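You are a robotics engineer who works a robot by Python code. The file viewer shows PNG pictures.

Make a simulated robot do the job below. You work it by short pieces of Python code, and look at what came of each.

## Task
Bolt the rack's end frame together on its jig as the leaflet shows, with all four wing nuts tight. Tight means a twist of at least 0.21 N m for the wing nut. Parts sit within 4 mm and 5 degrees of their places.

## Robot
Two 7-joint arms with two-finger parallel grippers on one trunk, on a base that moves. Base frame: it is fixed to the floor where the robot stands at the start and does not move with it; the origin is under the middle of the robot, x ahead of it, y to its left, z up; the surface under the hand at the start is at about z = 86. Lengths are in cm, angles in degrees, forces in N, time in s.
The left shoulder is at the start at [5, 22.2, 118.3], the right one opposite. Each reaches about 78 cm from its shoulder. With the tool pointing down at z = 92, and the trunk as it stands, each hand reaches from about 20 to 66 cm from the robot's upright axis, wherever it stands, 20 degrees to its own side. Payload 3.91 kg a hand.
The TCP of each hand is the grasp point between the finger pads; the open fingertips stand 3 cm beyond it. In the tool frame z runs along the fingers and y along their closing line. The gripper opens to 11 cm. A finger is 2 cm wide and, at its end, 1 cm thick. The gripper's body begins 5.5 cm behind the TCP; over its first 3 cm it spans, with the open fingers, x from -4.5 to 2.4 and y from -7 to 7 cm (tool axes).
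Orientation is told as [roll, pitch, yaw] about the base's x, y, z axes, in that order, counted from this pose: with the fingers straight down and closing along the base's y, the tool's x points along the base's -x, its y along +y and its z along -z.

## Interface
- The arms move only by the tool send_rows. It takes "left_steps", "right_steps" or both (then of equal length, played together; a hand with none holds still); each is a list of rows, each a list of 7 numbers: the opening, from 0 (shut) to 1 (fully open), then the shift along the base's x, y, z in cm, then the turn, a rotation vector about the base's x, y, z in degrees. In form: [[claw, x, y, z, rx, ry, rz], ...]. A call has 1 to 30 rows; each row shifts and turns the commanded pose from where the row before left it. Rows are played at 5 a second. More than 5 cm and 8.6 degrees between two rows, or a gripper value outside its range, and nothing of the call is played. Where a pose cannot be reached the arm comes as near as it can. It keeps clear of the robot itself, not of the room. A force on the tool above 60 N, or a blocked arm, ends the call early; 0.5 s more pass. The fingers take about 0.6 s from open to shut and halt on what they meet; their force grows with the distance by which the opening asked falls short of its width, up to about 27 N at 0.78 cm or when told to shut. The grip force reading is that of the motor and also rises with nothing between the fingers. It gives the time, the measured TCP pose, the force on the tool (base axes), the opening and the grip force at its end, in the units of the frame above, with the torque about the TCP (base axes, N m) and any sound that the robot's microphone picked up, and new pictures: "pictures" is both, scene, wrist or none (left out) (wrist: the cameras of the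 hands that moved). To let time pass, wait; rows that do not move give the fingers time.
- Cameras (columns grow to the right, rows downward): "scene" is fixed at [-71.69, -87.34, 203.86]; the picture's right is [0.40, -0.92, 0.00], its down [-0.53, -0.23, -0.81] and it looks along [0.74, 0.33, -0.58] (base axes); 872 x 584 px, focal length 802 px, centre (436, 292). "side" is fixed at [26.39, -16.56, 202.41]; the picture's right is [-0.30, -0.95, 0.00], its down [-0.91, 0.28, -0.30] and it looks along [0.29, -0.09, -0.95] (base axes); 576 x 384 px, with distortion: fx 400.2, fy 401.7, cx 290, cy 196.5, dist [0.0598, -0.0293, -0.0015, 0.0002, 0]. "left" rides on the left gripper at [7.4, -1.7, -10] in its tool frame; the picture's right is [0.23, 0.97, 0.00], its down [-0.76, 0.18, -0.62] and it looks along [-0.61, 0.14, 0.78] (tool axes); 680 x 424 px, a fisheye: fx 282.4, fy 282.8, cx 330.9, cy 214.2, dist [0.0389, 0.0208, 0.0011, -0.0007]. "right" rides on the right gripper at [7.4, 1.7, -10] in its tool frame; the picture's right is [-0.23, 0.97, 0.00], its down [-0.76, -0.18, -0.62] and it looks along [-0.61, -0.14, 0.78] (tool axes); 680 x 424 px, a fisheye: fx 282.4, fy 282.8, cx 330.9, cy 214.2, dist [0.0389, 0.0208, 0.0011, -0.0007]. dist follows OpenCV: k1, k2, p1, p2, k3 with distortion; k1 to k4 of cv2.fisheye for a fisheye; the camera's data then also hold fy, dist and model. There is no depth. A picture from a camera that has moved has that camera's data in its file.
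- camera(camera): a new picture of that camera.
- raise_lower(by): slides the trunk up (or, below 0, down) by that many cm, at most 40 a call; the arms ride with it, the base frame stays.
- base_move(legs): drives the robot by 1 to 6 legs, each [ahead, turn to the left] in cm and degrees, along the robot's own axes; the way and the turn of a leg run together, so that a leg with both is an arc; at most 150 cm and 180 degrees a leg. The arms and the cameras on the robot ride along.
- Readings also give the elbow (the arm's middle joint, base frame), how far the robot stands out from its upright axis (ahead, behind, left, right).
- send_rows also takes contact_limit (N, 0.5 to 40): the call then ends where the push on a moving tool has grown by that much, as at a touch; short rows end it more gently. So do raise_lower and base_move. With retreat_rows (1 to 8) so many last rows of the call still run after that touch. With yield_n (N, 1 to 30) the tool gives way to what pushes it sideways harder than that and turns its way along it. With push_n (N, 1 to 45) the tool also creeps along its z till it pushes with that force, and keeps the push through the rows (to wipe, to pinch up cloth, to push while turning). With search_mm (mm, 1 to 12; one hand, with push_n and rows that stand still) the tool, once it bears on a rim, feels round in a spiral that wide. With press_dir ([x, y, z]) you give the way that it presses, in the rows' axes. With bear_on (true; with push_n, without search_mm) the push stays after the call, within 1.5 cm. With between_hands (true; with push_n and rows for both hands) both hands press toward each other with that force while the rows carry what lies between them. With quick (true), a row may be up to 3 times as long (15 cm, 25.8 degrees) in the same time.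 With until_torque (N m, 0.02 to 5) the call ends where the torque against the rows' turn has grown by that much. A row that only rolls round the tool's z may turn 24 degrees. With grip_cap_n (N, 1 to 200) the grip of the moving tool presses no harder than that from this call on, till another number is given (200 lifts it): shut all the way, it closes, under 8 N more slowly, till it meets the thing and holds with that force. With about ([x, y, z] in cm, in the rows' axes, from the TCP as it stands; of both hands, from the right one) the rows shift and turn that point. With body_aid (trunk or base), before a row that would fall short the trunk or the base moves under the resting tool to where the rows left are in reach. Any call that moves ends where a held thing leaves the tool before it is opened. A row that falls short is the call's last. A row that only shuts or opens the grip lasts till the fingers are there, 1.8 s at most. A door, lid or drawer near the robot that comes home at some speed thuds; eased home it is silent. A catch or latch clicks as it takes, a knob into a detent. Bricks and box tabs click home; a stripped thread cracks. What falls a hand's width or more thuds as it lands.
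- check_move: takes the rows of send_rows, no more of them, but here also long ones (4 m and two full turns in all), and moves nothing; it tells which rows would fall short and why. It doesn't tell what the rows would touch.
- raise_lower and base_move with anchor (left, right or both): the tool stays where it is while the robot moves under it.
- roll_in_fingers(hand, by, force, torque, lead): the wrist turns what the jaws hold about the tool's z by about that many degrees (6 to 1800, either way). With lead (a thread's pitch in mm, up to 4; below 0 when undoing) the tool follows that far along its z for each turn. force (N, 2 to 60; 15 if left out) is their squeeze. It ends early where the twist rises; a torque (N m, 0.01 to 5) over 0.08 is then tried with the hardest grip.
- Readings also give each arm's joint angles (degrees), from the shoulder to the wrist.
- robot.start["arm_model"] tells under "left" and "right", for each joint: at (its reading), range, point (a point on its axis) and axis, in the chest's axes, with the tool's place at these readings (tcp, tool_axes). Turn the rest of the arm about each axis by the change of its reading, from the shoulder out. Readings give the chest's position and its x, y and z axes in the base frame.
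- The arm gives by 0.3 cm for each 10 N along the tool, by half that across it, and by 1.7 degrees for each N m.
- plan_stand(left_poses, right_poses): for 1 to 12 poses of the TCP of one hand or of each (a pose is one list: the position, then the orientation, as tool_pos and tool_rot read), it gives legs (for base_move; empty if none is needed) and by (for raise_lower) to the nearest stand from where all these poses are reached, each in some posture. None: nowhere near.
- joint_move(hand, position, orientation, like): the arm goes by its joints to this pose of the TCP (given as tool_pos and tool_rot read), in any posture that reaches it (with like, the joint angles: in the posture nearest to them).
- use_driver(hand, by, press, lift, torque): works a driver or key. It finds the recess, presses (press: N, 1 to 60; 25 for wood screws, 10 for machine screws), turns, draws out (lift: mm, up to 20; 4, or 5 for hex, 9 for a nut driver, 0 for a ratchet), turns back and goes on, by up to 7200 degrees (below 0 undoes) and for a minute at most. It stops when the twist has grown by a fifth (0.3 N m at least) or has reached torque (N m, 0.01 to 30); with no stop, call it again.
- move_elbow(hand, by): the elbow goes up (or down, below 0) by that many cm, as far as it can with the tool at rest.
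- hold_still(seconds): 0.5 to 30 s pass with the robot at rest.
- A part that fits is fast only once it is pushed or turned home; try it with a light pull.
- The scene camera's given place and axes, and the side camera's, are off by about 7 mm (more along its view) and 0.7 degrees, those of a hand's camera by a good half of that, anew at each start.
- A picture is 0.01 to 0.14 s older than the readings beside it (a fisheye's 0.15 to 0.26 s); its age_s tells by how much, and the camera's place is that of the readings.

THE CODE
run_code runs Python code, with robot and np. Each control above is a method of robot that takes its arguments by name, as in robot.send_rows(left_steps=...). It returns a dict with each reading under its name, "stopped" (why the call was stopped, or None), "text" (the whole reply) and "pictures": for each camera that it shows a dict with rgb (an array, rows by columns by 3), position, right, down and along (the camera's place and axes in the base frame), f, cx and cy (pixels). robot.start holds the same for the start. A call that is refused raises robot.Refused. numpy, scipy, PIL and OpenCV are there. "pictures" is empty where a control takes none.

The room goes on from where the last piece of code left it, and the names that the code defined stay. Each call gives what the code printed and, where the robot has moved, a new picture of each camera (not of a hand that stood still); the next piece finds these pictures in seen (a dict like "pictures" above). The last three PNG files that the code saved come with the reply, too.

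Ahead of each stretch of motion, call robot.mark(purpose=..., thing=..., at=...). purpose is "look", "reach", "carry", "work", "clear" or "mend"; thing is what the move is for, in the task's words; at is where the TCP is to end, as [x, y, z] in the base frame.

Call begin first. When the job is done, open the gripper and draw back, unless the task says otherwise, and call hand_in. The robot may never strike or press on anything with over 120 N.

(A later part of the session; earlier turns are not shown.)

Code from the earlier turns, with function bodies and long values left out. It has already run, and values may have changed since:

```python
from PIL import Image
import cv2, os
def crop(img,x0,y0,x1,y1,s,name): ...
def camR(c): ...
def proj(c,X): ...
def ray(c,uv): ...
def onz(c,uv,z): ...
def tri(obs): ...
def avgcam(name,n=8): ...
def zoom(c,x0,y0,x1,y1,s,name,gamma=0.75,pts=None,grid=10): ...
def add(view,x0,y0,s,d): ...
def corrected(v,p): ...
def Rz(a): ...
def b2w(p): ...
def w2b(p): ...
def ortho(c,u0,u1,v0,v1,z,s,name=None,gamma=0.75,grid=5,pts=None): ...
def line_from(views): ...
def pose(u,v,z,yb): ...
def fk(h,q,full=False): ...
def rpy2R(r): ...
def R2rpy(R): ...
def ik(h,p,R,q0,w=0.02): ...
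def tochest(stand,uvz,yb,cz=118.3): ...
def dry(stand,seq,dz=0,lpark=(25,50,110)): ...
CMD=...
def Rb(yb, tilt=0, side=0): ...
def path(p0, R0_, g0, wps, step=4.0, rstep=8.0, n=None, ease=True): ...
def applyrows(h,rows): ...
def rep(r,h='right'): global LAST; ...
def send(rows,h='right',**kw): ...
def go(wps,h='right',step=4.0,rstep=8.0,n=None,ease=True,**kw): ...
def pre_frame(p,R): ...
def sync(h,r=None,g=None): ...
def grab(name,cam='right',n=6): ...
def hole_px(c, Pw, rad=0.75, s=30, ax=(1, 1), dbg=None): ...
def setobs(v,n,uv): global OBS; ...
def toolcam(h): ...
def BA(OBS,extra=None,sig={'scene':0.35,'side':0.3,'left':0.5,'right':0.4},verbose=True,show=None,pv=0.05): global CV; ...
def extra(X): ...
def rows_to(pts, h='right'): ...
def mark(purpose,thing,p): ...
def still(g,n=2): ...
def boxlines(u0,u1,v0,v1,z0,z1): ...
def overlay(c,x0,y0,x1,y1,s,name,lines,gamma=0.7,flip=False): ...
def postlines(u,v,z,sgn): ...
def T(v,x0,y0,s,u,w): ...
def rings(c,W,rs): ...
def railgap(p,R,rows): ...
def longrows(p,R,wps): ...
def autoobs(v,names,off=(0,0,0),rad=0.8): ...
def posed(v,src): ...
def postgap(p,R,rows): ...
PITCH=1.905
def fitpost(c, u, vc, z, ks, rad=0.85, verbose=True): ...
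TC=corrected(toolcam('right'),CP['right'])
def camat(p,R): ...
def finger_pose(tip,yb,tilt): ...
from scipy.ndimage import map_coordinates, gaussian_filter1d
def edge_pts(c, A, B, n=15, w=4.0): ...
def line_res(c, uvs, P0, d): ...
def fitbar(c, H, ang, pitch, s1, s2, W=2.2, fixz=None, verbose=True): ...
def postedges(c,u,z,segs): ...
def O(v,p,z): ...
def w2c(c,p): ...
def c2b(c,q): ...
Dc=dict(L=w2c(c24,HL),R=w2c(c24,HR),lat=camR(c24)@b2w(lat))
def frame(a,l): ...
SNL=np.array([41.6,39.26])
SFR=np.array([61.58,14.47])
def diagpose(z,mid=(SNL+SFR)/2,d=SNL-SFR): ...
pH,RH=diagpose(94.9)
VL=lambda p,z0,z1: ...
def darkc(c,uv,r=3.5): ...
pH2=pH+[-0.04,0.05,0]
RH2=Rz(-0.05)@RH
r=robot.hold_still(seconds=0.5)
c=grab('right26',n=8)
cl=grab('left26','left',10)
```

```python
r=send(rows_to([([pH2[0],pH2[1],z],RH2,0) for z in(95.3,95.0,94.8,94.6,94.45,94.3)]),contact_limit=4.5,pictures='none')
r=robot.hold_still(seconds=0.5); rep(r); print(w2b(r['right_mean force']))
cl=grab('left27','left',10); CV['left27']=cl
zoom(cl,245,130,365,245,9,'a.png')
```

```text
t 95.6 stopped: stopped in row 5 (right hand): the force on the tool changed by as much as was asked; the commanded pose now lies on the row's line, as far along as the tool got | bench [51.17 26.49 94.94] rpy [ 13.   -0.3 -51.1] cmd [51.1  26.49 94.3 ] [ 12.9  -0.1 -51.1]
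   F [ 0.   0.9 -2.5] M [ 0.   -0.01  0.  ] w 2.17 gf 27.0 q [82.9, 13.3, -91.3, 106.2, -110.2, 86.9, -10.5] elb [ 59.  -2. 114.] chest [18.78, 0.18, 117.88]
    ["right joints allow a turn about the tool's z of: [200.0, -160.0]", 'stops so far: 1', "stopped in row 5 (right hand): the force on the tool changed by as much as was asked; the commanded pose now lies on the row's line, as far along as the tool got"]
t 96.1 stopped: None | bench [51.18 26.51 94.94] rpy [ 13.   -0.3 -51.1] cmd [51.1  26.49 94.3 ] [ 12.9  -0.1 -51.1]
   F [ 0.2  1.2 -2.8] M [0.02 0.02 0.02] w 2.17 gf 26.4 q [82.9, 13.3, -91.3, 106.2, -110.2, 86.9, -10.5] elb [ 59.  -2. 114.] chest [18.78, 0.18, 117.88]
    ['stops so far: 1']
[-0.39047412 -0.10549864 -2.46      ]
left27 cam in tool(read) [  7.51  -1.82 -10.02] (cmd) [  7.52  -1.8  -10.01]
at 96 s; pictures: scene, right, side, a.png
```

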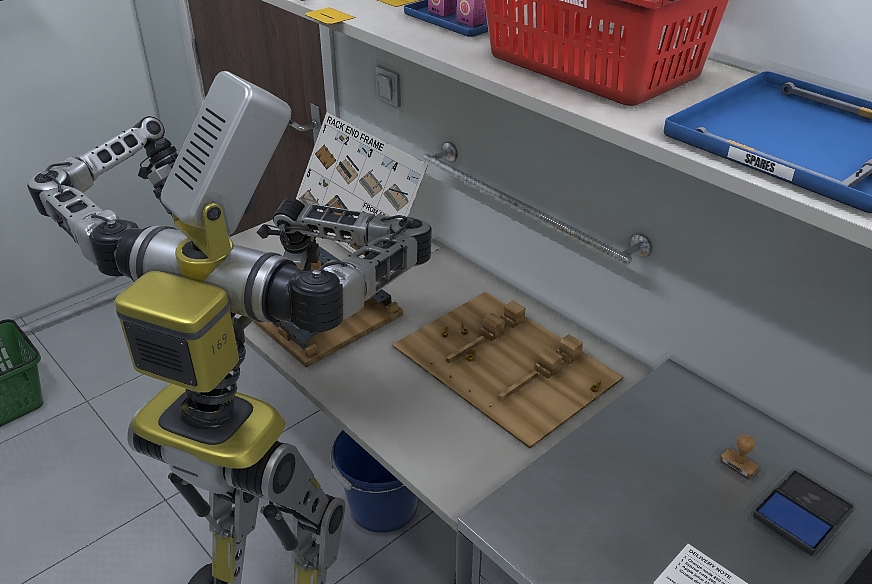

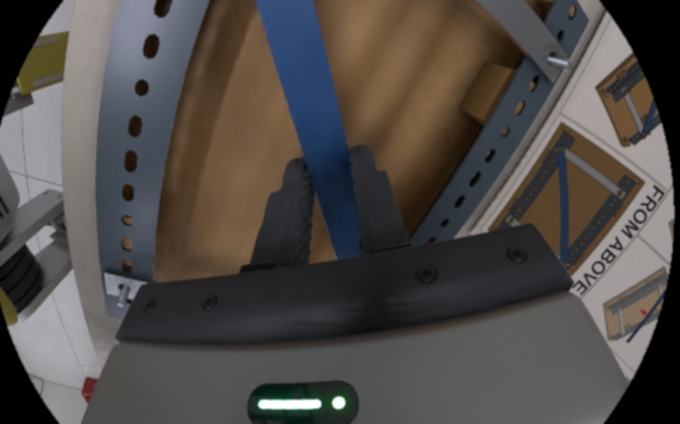

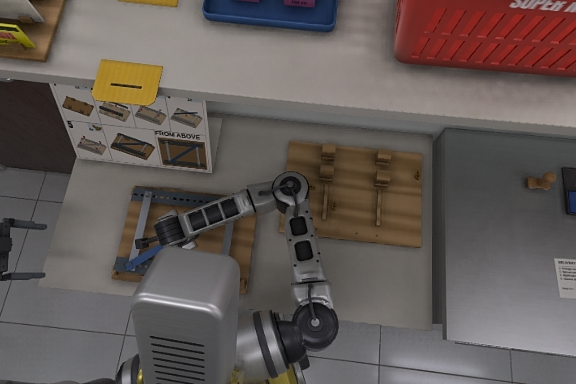

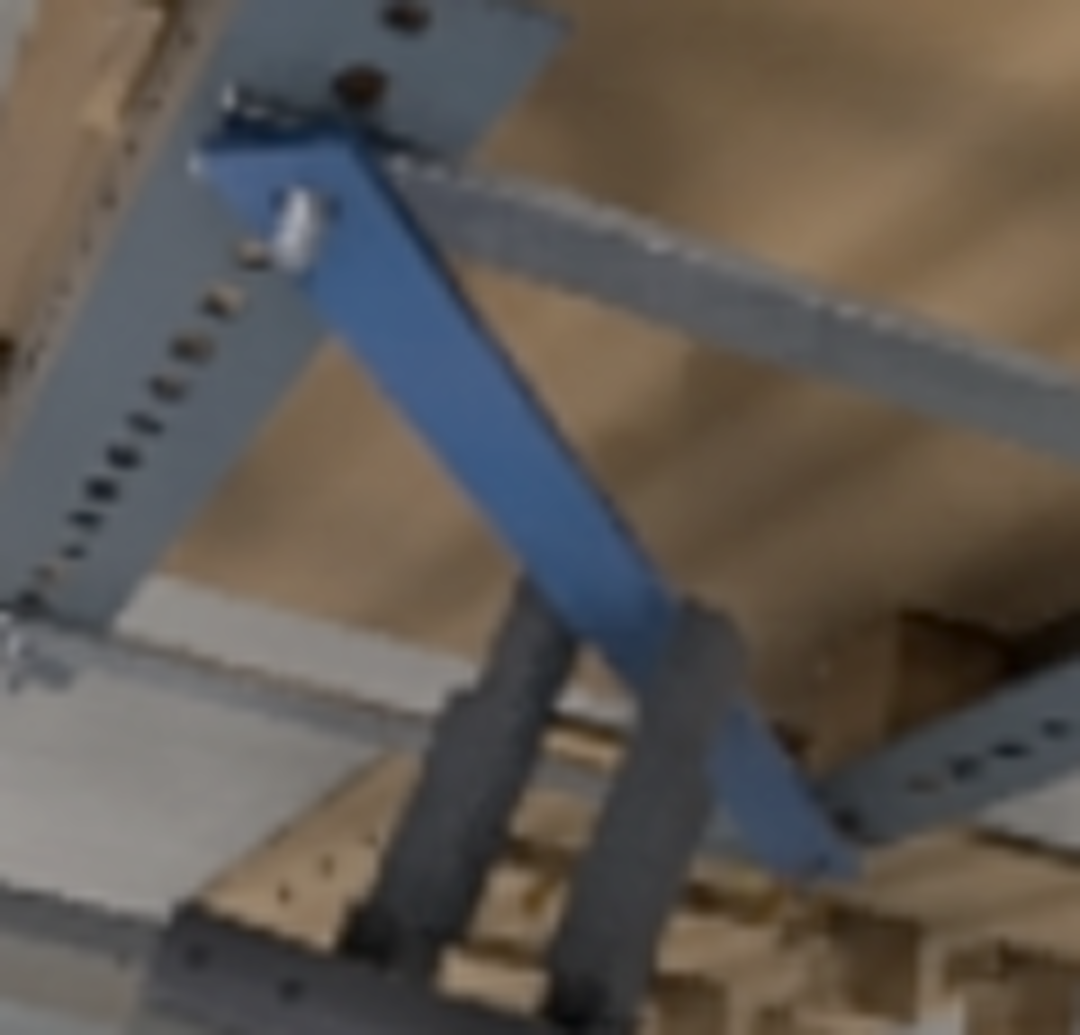

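```python
CMD['right'][0]=b2w([pH2[0],pH2[1],94.9])
ST=dict(NL=(41.58,39.3),FL=(61.6,39.22),NR=(41.6,14.52),FR=(61.6,14.45))
for n,s in ST.items():
    for y0 in(0,-20):
        w=[([51,26.5,100],Rb(-50),.3),([s[0],s[1],98.5],Rb(y0),.3),([s[0],s[1],96.8],Rb(y0),.3),([s[0],s[1],96.8],Rb(y0-90),.3),([s[0],s[1],96.8],Rb(y0-179),.3),([s[0],s[1],95.2],Rb(y0-179),.3),([s[0],s[1],95.2],Rb(y0-90),.3),([s[0],s[1],95.2],Rb(y0),.3)]
        print(n,y0,robot.check_move(right_steps=longrows(*CMD['right'][:2],w))['text'][:330])
    pc,Rc=tochest((17.07,7.7,24.85),[s[0],s[1],96],0,117.9); q,e=ik('right',pc,Rc,np.array([85,0,-90,70,-90,85,-70.])); print('   ',np.round(q),round(e,2))
ims=[]
for v,p in(('right13',(65.55,-14.93)),('right18',(65.55,-14.93)),('right17',(65.55,-14.93)),('right8',(65.55,-14.93)),('right24',(65.55,-14.93)),('right22',(70.95,-7.4))):
    uv=proj(CV[v],b2w([p[0],p[1],87.7]))[0]; x0,y0=int(uv[0])-40,max(0,int(uv[1])-30)
    ims.append(cv2.resize(((CV[v]['rgb'][y0:y0+60,x0:x0+80]/255.)**.6*255).astype(np.uint8),None,fx=6,fy=6,interpolation=cv2.INTER_CUBIC)); print(v,x0,y0)
Image.fromarray(np.vstack([np.hstack(ims[:3]),np.hstack(ims[3:])])).save('a.png')
```

```text
NL 0 every row is in reach
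NL -20 every row is in reach
    [ 87. -20. -93.  68. -92.  88. -68.] 0.0
FL 0 every row is in reach
FL -20 every row is in reach
    [  87.  -20.  -90.   27.  -93.   87. -108.] 0.41
NR 0 every row is in reach
NR -20 every row is in reach
    [ 86.  23. -94. 133. -96.  88. -45.] 0.0
FR 0 every row is in reach
FR -20 every row is in reach
    [ 87.  36. -92. 103. -93.  87. -88.] 0.0
right13 157 28
right18 236 0
right17 248 0
right8 569 194
right24 416 68
right22 452 57
at 96 s; pictures: scene, side, a.png
```

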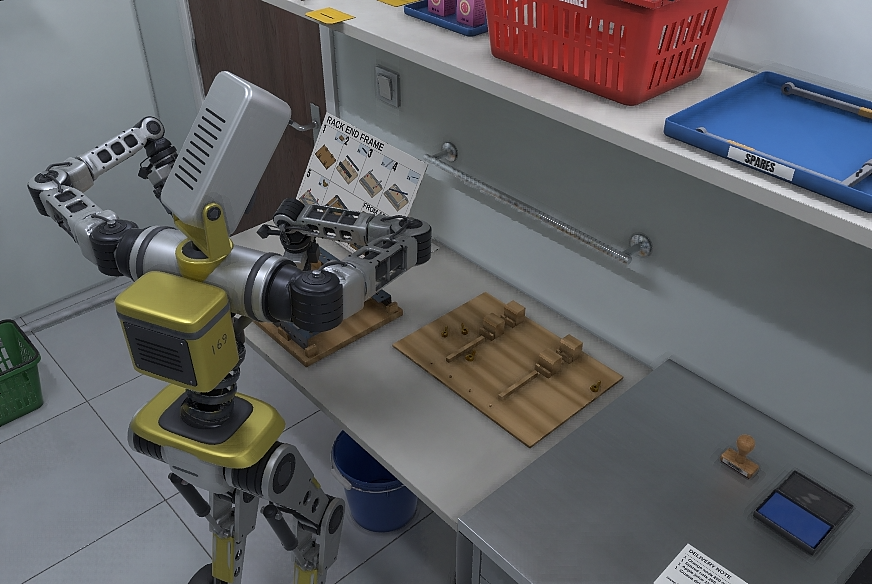

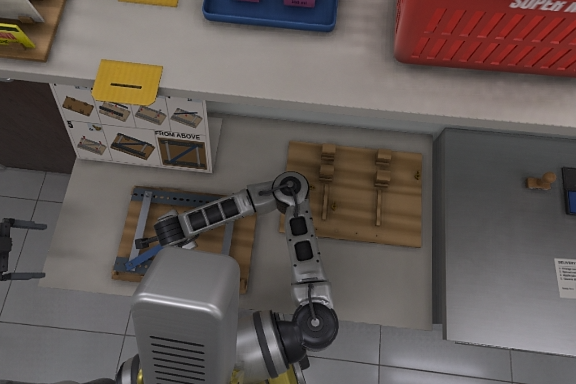

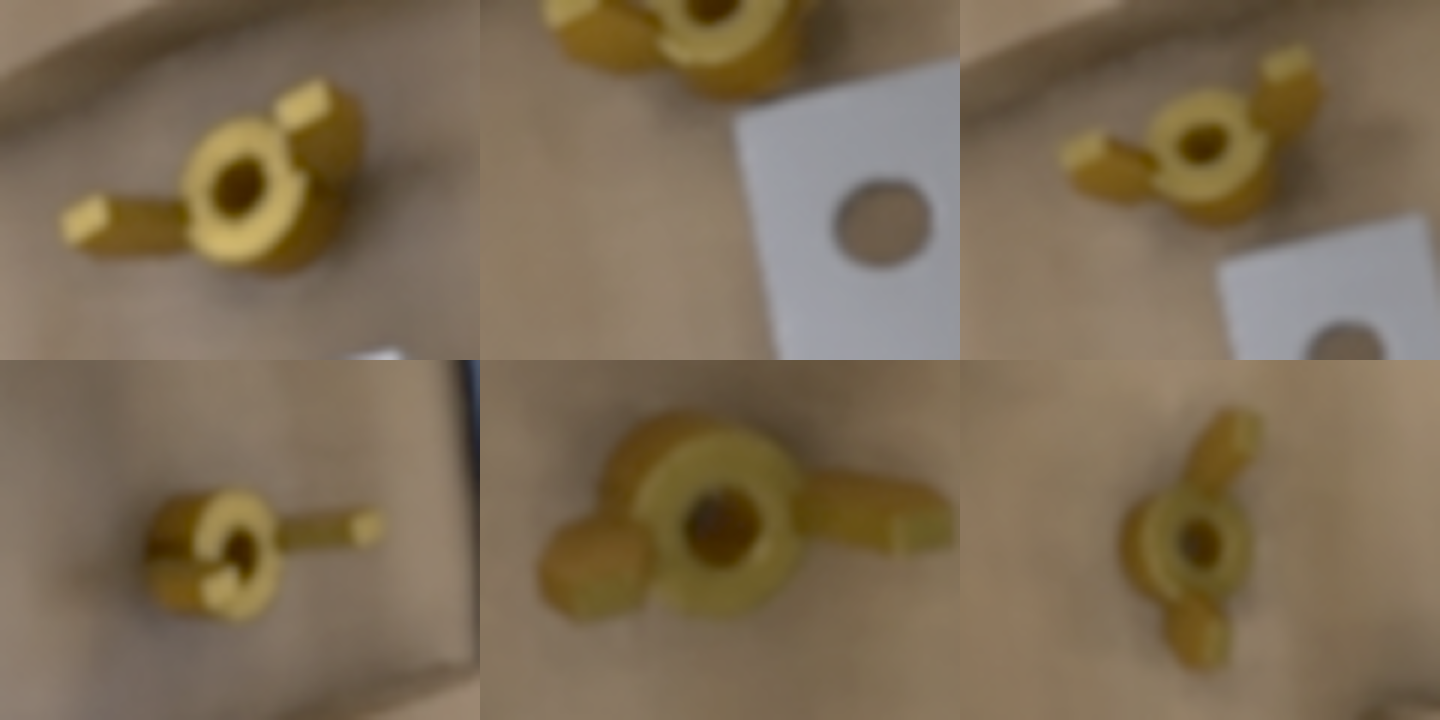

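```python
for n,o in dict(hub=[T('right13',157,28,6,238,186),T('right17',248,0,6,242,143),T('right8',569,194,6,238,193),T('right24',416,68,6,241,166)],
   near=[T('right13',157,28,6,85,220),T('right17',248,0,6,125,150),T('right8',569,194,6,365,167),T('right24',416,68,6,125,235)],
   far=[T('right13',157,28,6,303,103),T('right17',248,0,6,328,64),T('right8',569,194,6,220,235),T('right24',416,68,6,442,172)]).items():
    x,e=tri(o); print(n,np.round(w2b(x),2),e)
ims=[ortho(CV['right22'],p[0]-2.5,p[0]+2.5,p[1]-2.5,p[1]+2.5,88.55,90,None,gamma=0.6,grid=1) for p in((71,-7.5),(67,-5),(65.5,-15))]
Image.fromarray(np.hstack(ims)).save('a.png')
ims=[ortho(CV[v],75.5,80.5,-42,-37,88.0,90,None,gamma=0.6,grid=1) for v in('side0','scene7')]
Image.fromarray(np.hstack(ims)).save('b.png')
```

```text
hub [ 65.52 -14.85  87.62] [array([ 1.3, -1. ]), array([-0.5, -0.3]), array([ 0.1, -0.4]), array([-1. ,  1.1])]
near [ 64.3  -14.95  88.49] [array([ 1.6, -1.4]), array([-0.9, -0.3]), array([ 0.1, -0.7]), array([-0.8,  1.1])]
far [ 66.77 -14.73  88.5 ] [array([ 1. , -1.1]), array([-0.8, -0.8]), array([-0.3, -1.4]), array([-0.7,  0.2])]
at 96 s; pictures: a.png, b.png
```

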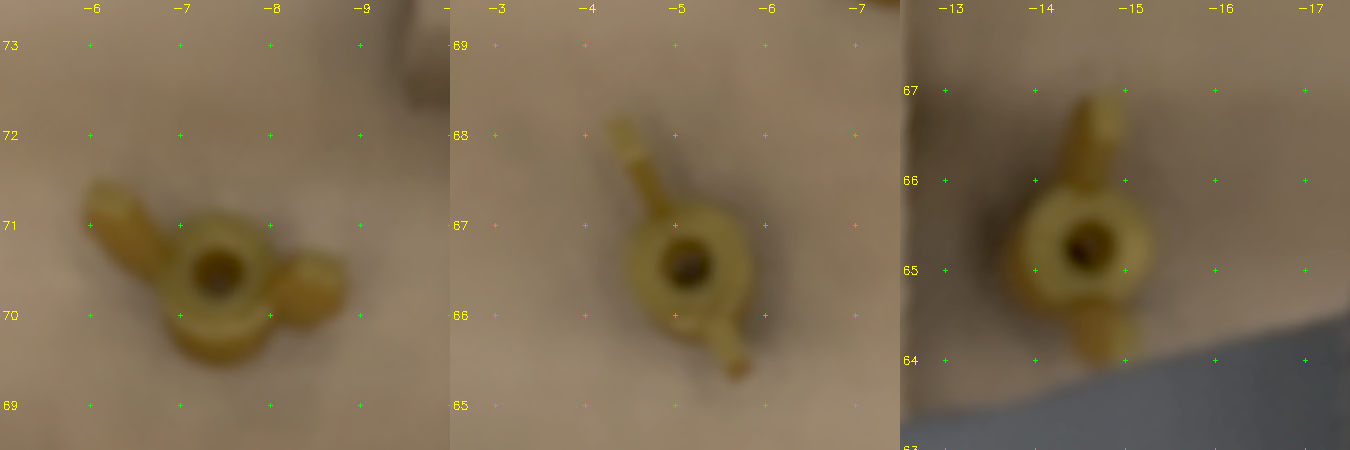

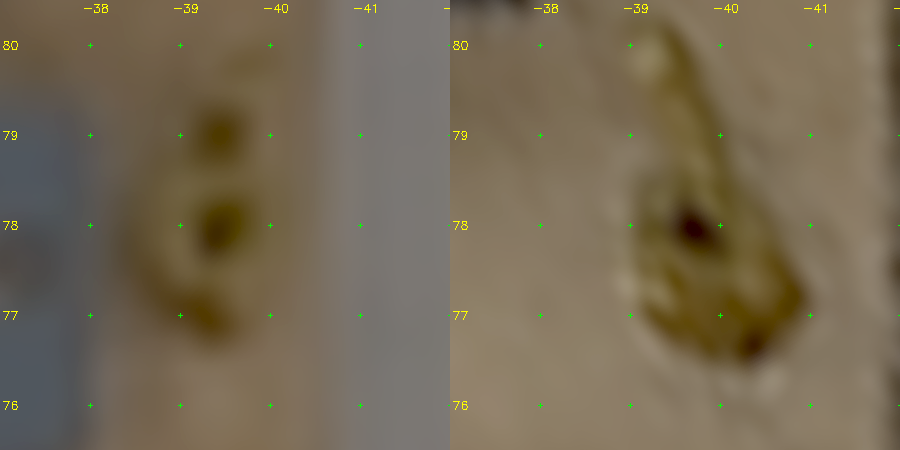

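```python
for v,uv,k in(('right21',(275+347/14,397/14),0),('right16',(275+328/14,327/14),13)):
    cc=CV[v]; ks=[2,4,5,6,7,8] if k==0 else [5,6,7,8,9,11]
    x=fitpost(cc,41.65,26.9,91.8,ks); e=postedges(cc,41.6,91.8,[(17,37)]); print(e)
    for z in(93.5,93.6,93.7,93.8): print(z,np.round(w2b(onz(cc,uv,z))[:2]-[0,(6.5-k)*PITCH],2))
mark('clear','blue diagonal bar',[51,26.3,99])
r=send(rows_to([([pH2[0],pH2[1],94.75],RH2,0)])+[[.32,0,0,0,0,0,0]],pictures='none')
RN=Rb(25.8); pN=np.array([66.98,-4.98,89.92])
mark('reach','first wing nut',pN)
r=go([([50.7,26.1,98.3],RH2,.32),([56,15,100],Rb(-25,0,6),.28),([66,-3,96],Rb(21),.23),(pN+[0,0,2.3],RN,.23)],pictures='none')
r=robot.hold_still(seconds=0.5); rep(r)
c=grab('right28',n=10); CV['right28']=c
zoom(c,260,90,400,220,7,'a.png',gamma=0.6,pts=proj(TC,[[0,0,z] for z in(3,4.67,5.47)]))
cl=grab('left28','left',10); CV['left28']=cl
zoom(cl,225,110,440,250,6,'b.png')
```

```text
centre [41.64 26.93 91.77] du/dv deg -0.5 dz/dv deg -0.43 res [0.3 0.3 0.2 0.  0.1 0.2]
[(np.float64(39.7), np.float64(-0.08)), (np.float64(43.5), np.float64(-0.01))]
93.5 [41.61 27.  ]
93.6 [41.66 27.01]
93.7 [41.7  27.02]
93.8 [41.75 27.03]
centre [41.62 26.93 91.83] du/dv deg -0.45 dz/dv deg -0.48 res [0.4 4.9 0.7 1.  0.8 0.3]
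code50:13: RuntimeWarning: invalid value encountered in scalar divide
  m=(g>0.5*g[i])&(np.abs(s-s[i])<2); s0=(s[m]*(g[m]-0.5*g[i])).sum()/(g[m]-0.5*g[i]).sum()
Traceback (most recent call last):
  File "code72", line 4, in <module>
    x=fitpost(cc,41.65,26.9,91.8,ks); e=postedges(cc,41.6,91.8,[(17,37)]); print(e)
                                        ~~~~~~~~~^^^^^^^^^^^^^^^^^^^^^^^^
  File "code50", line 41, in postedges
    k=np.polyfit(P_[:,1]-26.85,P_[:,0],1); out.append((round(k[1],2),round(np.degrees(k[0]),2)))
numpy.linalg.LinAlgError: SVD did not converge in Linear Least Squares
at 96 s; pictures: none, as the robot has not moved
```

```python
mark('clear','blue diagonal bar',[51,26.3,99])
r=send(rows_to([([pH2[0],pH2[1],94.75],RH2,0)])+[[.32,0,0,0,0,0,0]],pictures='none')
RN=Rb(25.8); pN=np.array([66.98,-4.98,89.92])
mark('reach','first wing nut',pN)
r=go([([50.7,26.1,98.3],RH2,.32),([56,15,100],Rb(-25,0,6),.28),([66,-3,96],Rb(21),.23),(pN+[0,0,2.3],RN,.23)],pictures='none')
r=robot.hold_still(seconds=0.5); rep(r)
c=grab('right28',n=10); CV['right28']=c
zoom(c,260,90,400,220,7,'a.png',gamma=0.6,pts=proj(TC,[[0,0,z] for z in(3,4.67,5.47)]))
cl=grab('left28','left',10); CV['left28']=cl
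zoom(cl,225,110,440,250,6,'b.png')
```

```text
t 96.9 stopped: None | bench [51.25 26.61 94.87] rpy [ 13.1  -0.2 -51.1] cmd [51.1  26.49 94.75] [ 12.9  -0.1 -51.1]
   F [0.3 0.8 0.2] M [ 0.   -0.01  0.03] w 3.56 gf 0.0 q [82.8, 13.3, -91.4, 106.1, -110.4, 86.7, -10.5] elb [ 59.  -3. 114.] chest [18.77, 0.18, 117.88]
    ["right joints allow a turn about the tool's z of: [200.0, -160.0]", 'stops so far: 1']
t 100.1 stopped: None | bench [66.77 -5.05 92.25] rpy [-0.2 -0.1 25.6] cmd [66.98 -4.98 92.22] [-0.   0.  25.8]
   F [0.5 0.3 0. ] M [ 0.    0.   -0.02] w 2.56 gf 0.0 q [76.8, 69.9, -87.1, 110.2, -97.8, 82.7, -140.1] elb [ 53. -30. 115.] chest [18.76, 0.18, 117.88]
    ["right joints allow a turn about the tool's z of: [310.0, -30.0]", 'stops so far: 1']
t 100.6 stopped: None | bench [66.77 -5.03 92.29] rpy [-0.3 -0.1 25.6] cmd [66.98 -4.98 92.22] [-0.   0.  25.8]
   F [0.3 0.9 0.2] M [ 0.01 -0.02 -0.02] w 2.56 gf 0.1 q [76.8, 69.9, -87.1, 110.2, -97.8, 82.8, -140.0] elb [ 53. -30. 115.] chest [18.77, 0.18, 117.88]
    ['stops so far: 1']
right28 cam in tool(read) [ 7.32  1.77 -9.92] (cmd) [ 7.54  1.88 -9.97]
left28 cam in tool(read) [  7.52  -1.81 -10.02] (cmd) [  7.52  -1.81 -10.01]
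at 101 s; pictures: scene, right, side, a.png, b.png
```

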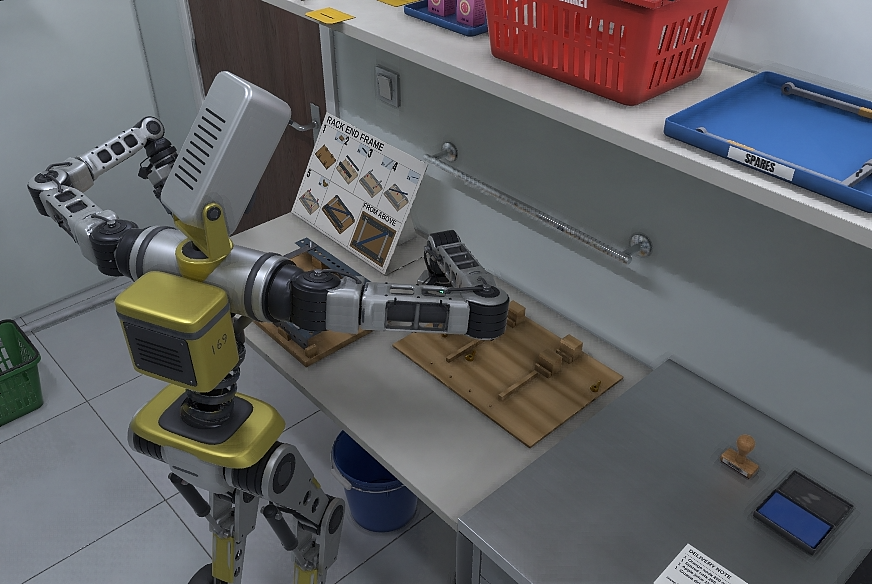

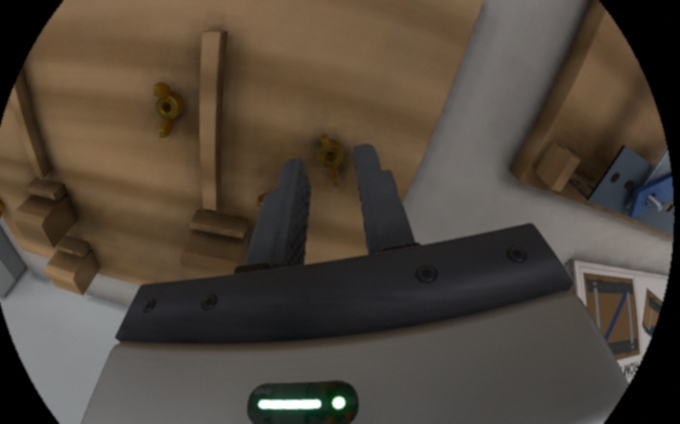

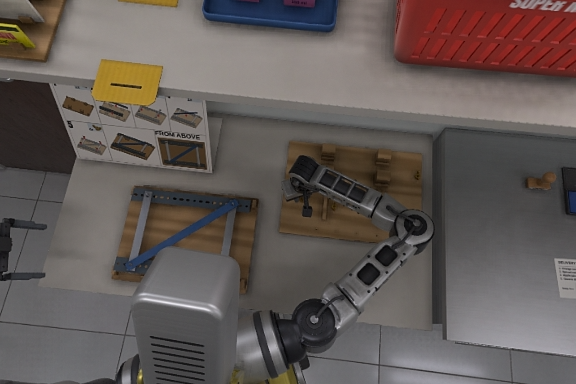

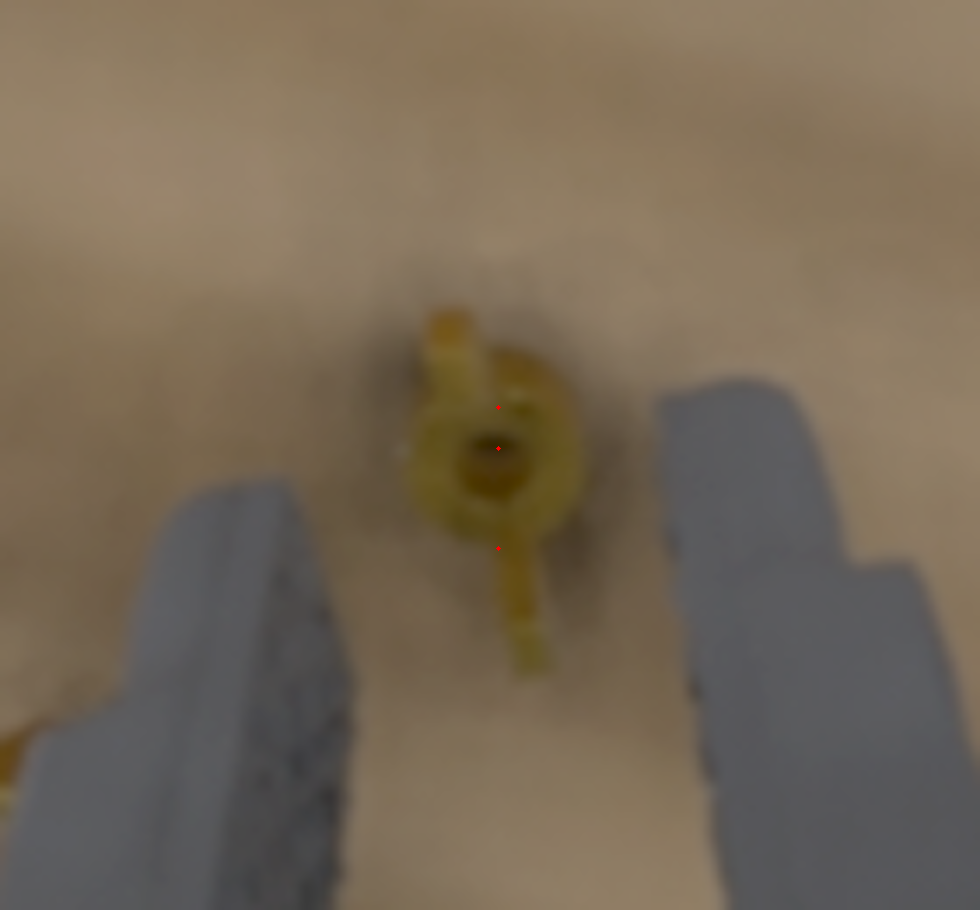

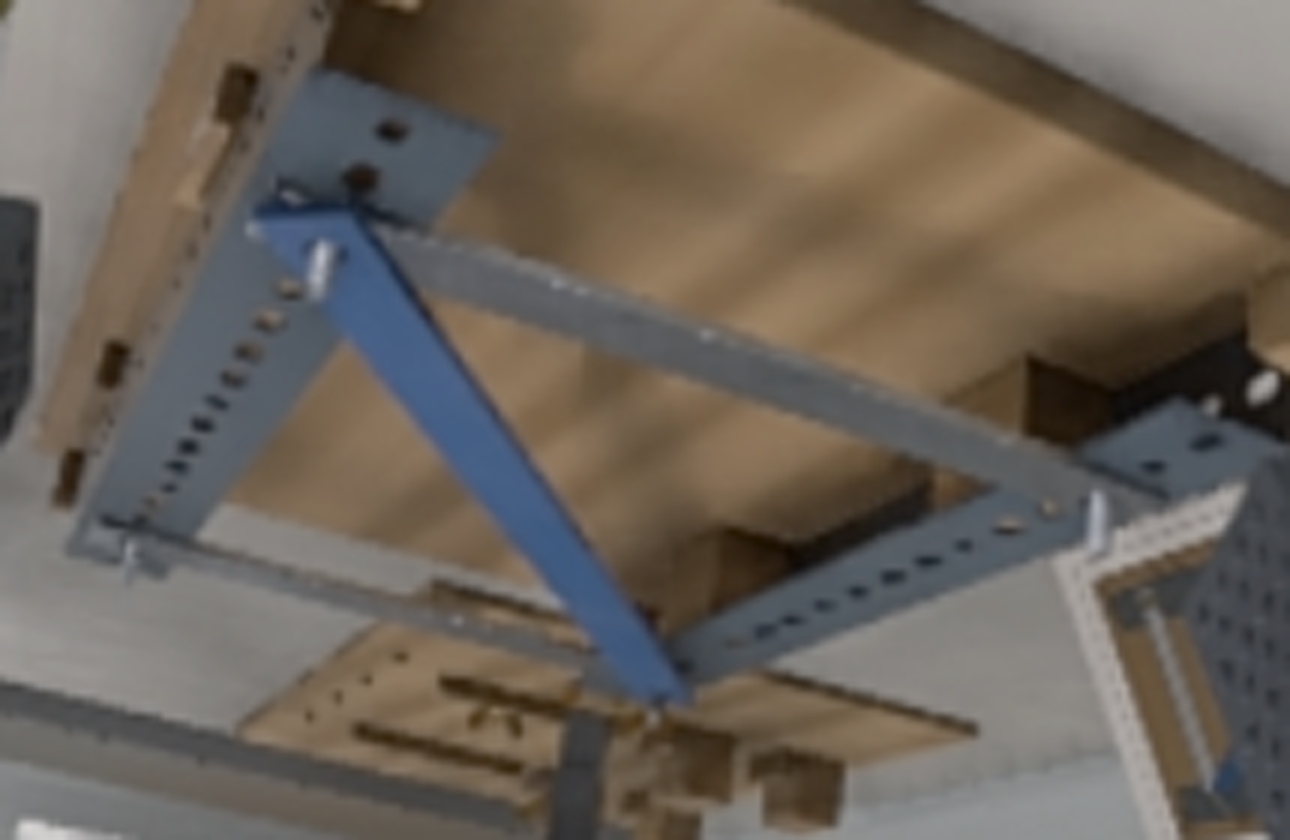

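```python
def tool_at(uv,z):
    d=ray(TC,np.array(uv,float)); return TC['position']+d*(z-TC['position'][2])/d[2]
q=tool_at((260+495/7,90+466/7),4.75); print('bore in tool',np.round(q,2))
w1=tool_at((260+458/7,90+372/7),3.85); w2=tool_at((260+531/7,90+650/7),3.85); print(w1,w2,np.degrees(np.arctan2(w1[1]-w2[1],w1[0]-w2[0])))
d=w2b(RN@np.array([q[0],q[1],0])); pN2=pN+[d[0],d[1],0]; print(pN2)
r=send(rows_to([(pN2+[0,0,dz],RN,.23) for dz in(1.7,1.0,0.45,0.0)]),contact_limit=5,pictures='none')
r=robot.hold_still(seconds=0.5); rep(r)
c=grab('right29',n=10); CV['right29']=c
zoom(c,270,110,390,230,8,'a.png',gamma=0.6,pts=proj(TC,[[0,0,z] for z in(2.4,3.2)]))
```

```text
bore in tool [-0.19 -0.07  4.75]
[ 1.10119376 -0.05653152  3.85      ] [-1.47180247 -0.06152246  3.85      ] 0.11113878112794773
[67.1854758  -4.95944347 89.92      ]
t 101.9 stopped: None | bench [67.2  -4.9  89.84] rpy [-0.2 -0.1 25.6] cmd [67.19 -4.96 89.92] [-0.   0.  25.8]
   F [ 0.4 -0.5  0.2] M [-0.02  0.    0.  ] w 2.56 gf 0.1 q [75.4, 68.6, -90.1, 108.0, -99.6, 78.8, -140.4] elb [ 54. -29. 115.] chest [18.76, 0.3, 118.03]
    ["right joints allow a turn about the tool's z of: [310.0, -30.0]", 'stops so far: 1']
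t 102.4 stopped: None | bench [67.19 -4.9  89.86] rpy [-0.3 -0.1 25.6] cmd [67.19 -4.96 89.92] [-0.   0.  25.8]
   F [-0.9  0.  -0.2] M [ 0.    0.   -0.01] w 2.56 gf 0.0 q [75.4, 68.6, -90.0, 108.0, -99.6, 78.8, -140.4] elb [ 54. -29. 115.] chest [18.76, 0.31, 118.03]
    ['stops so far: 1']
right29 cam in tool(read) [  7.38   1.68 -10.05] (cmd) [ 7.36  1.8  -9.97]
at 102 s; pictures: scene, right, side, a.png
```

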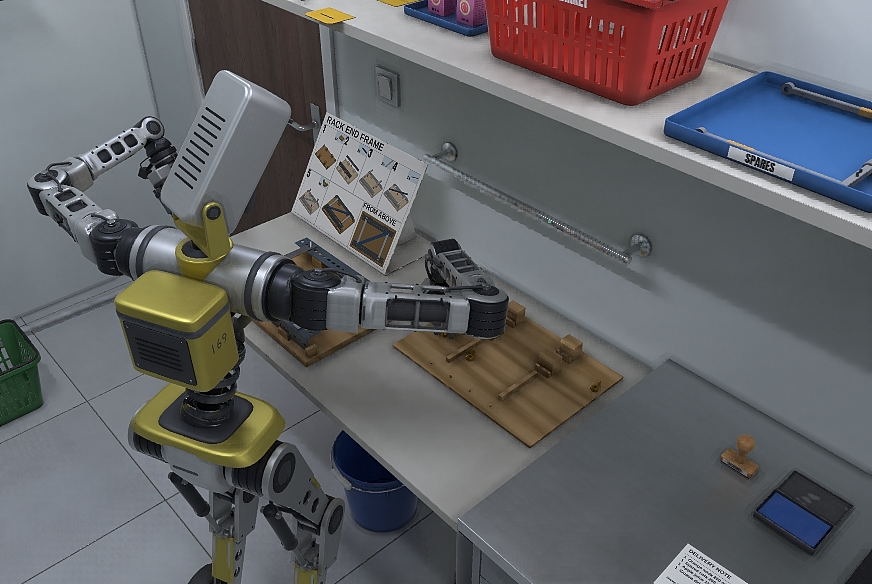

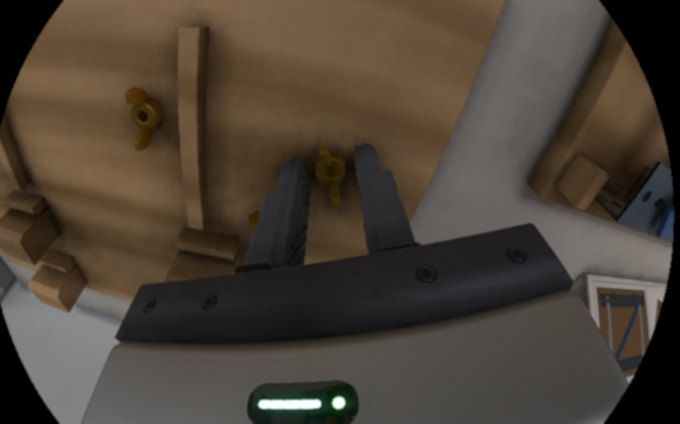

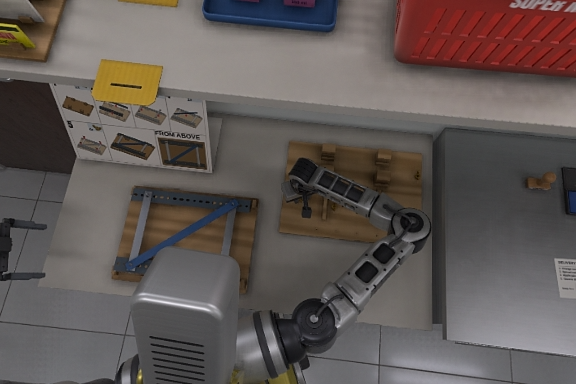

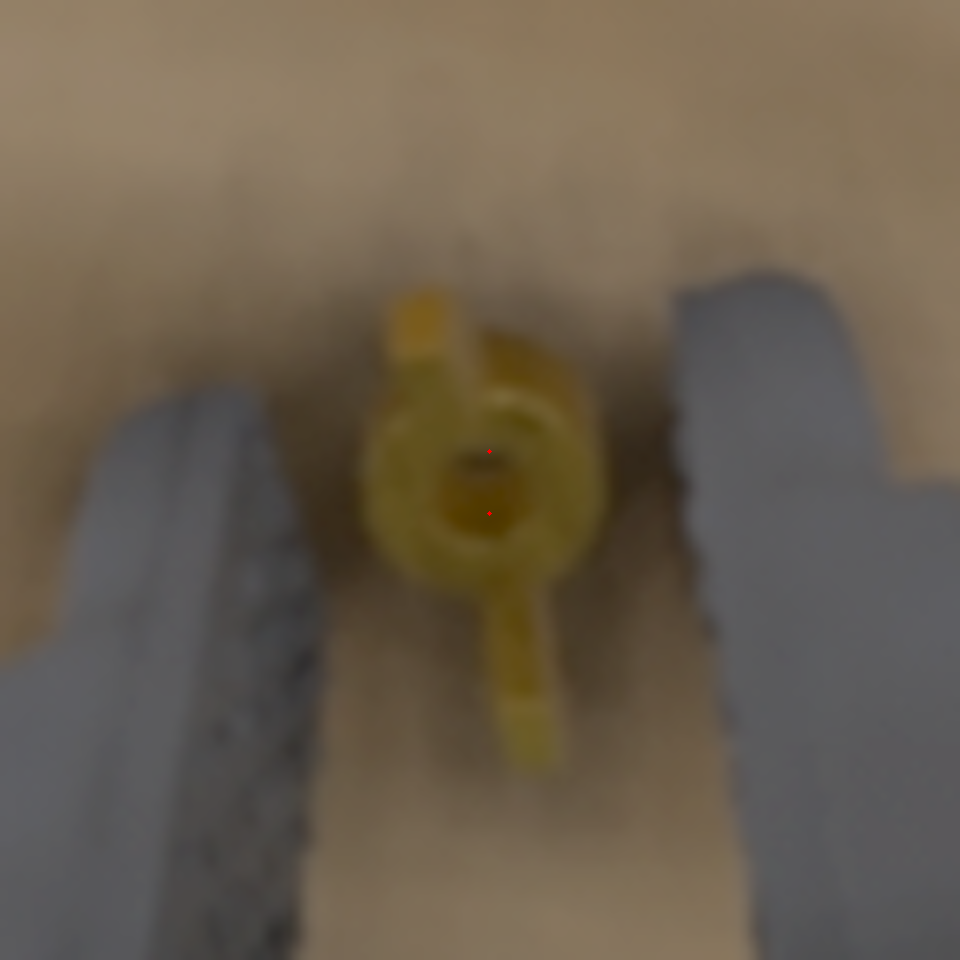

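```python
q=tool_at((270+484/8,110+490/8),2.36); print(np.round(q,2))
d=w2b(RN@np.array([q[0],q[1],0]))*0.85; pN3=pN2+[d[0],d[1],0.03]
r=send(rows_to([(pN3,RN,.23)])+still(.23,1),pictures='none')
r=send(still(0,3),pictures='none')
c=grab('right30',n=10); CV['right30']=c
zoom(c,270,110,390,230,8,'a.png',gamma=0.6,pts=proj(TC,[[0,0,z] for z in(2.4,3.2)]))
```

```text
[0.19 0.01 2.36]
t 102.9 stopped: None | bench [67.12 -4.97 89.91] rpy [-0.3 -0.1 25.6] cmd [67.04 -5.02 89.95] [-0.   0.  25.8]
   F [ 1.3  0.1 -0.6] M [ 0.03 -0.03  0.01] w 2.56 gf 0.1 q [75.5, 68.8, -90.0, 108.4, -99.6, 79.0, -140.1] elb [ 53. -30. 115.] chest [18.75, 0.31, 118.03]
    ["right joints allow a turn about the tool's z of: [310.0, -30.0]", 'stops so far: 1']
t 103.9 stopped: None | bench [67.13 -4.97 89.92] rpy [-0.3 -0.1 25.6] cmd [67.04 -5.02 89.95] [-0.   0.  25.8]
   F [-0.1  0.6 -0.4] M [-0.01 -0.   -0.01] w 1.37 gf 27.1 q [75.5, 68.8, -90.0, 108.4, -99.7, 79.0, -140.1] elb [ 53. -30. 115.] chest [18.76, 0.31, 118.03]
    ["right joints allow a turn about the tool's z of: [310.0, -30.0]", 'stops so far: 1']
right30 cam in tool(read) [  7.49   1.85 -10.13] (cmd) [  7.39   1.93 -10.08]
at 104 s; pictures: scene, right, side, a.png
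```

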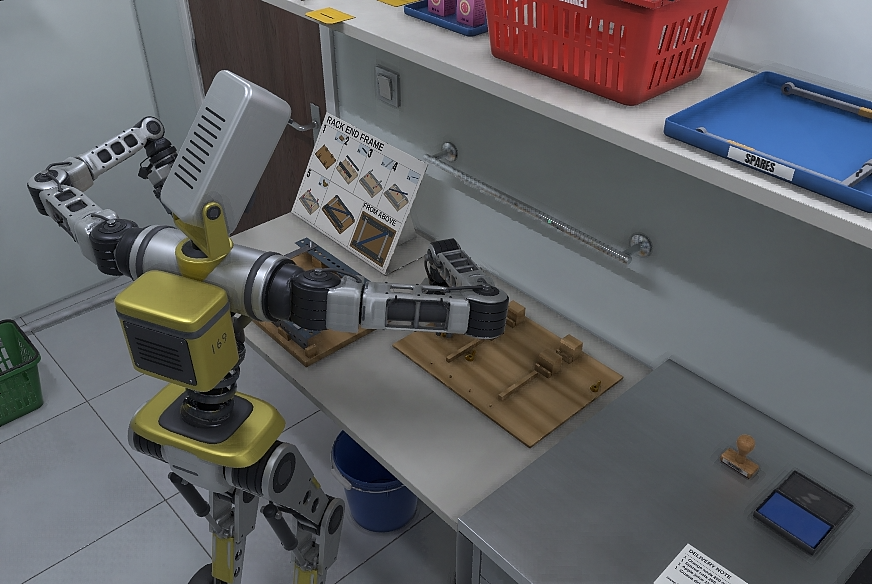

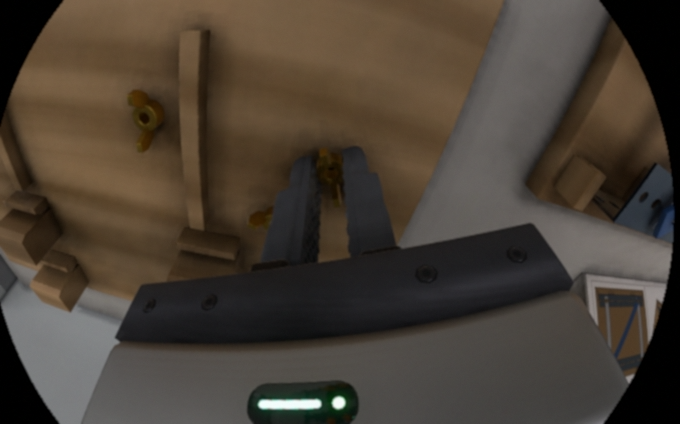

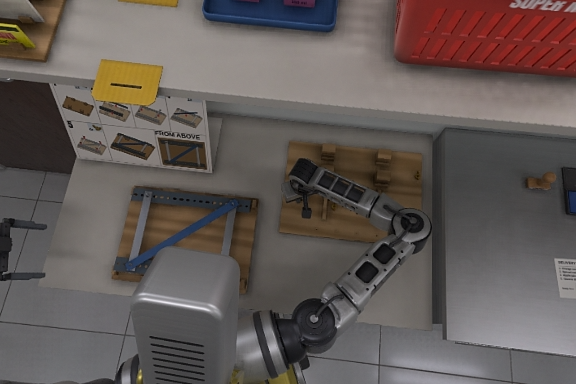

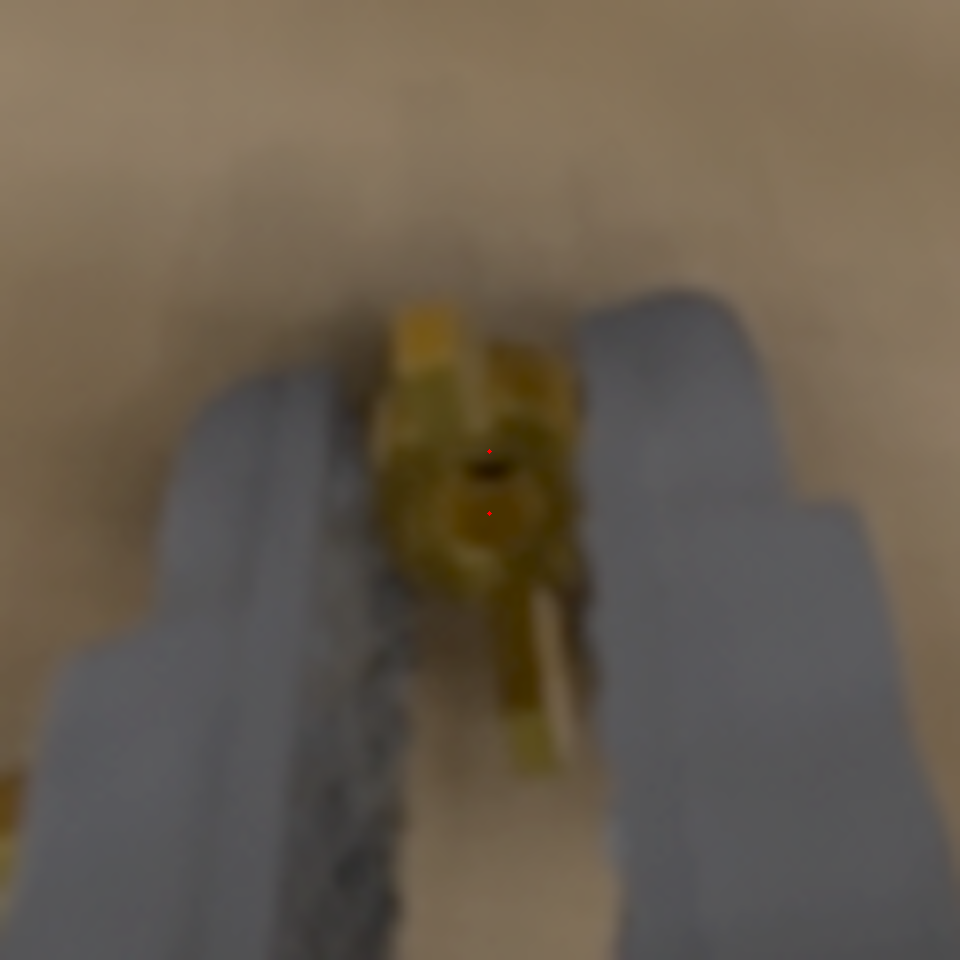

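```python
RS=Rb(40); s=ST['NL']; pS=np.array([s[0]+0.05,s[1]+0.04,97.1])
wps=[(pN3+[0,0,3],RN,0),([64,1,98],Rb(27),0),([52,22,100],Rb(33),0),(pS+[1.5,-2.5,1.6],Rb(39),0),(pS,RS,0)]
rows=path(*CMD['right'],[(b2w(p),R_,g) for p,R_,g in wps],step=3.8)
print(len(rows),robot.check_move(right_steps=rows+[[0,0,0,-.6,0,0,0],[0,0,0,0,0,0,-120],[0,0,0,0,0,0,-120]])['text'])
mark('carry','first wing nut',pS-[0,0,0.5])
r=send(rows,pictures='none')
r=robot.hold_still(seconds=0.5); rep(r); print(w2b(r['right_mean force']))
c=grab('right31',n=10); CV['right31']=c
cl=grab('left31','left',10); CV['left31']=cl
zoom(c,270,110,390,230,8,'a.png',gamma=0.6,pts=proj(TC,[[0,0,z] for z in(2.4,3.2)]))
ortho(c,36,50,20,47,91.8,45,'b.png',grid=2)
zoom(cl,250,130,310,200,14,'c.png')
```

```text
16 every row is in reach
t 107.5 stopped: None | bench [41.6 39.5 97.2] rpy [ 0.  -0.2 40. ] cmd [41.63 39.34 97.1 ] [ 0.  0. 40.]
   F [-1.4  0.3 -0.2] M [0.01 0.   0.05] w 1.37 gf 27.5 q [87.1, -19.8, -89.6, 67.6, -93.2, 90.2, -107.6] elb [ 50.  12. 116.] chest [18.76, 0.12, 117.58]
    ["right joints allow a turn about the tool's z of: [280.0, -60.0]", 'stops so far: 1']
t 108.0 stopped: None | bench [41.62 39.45 97.2 ] rpy [ 0.1 -0.1 39.9] cmd [41.63 39.34 97.1 ] [ 0.  0. 40.]
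   F [ 0.  -0.1  0.3] M [-0.06  0.02  0.03] w 1.37 gf 26.8 q [87.1, -19.7, -89.6, 67.8, -93.2, 90.2, -107.5] elb [ 51.  12. 116.] chest [18.76, 0.12, 117.58]
    ['stops so far: 1']
[0.02059458 0.05268646 0.06      ]
right31 cam in tool(read) [ 7.35  1.72 -9.99] (cmd) [  7.3    1.8  -10.08]
left31 cam in tool(read) [  7.51  -1.82 -10.02] (cmd) [  7.52  -1.82 -10.01]
at 108 s; pictures: scene, right, side, a.png, b.png, c.png
```

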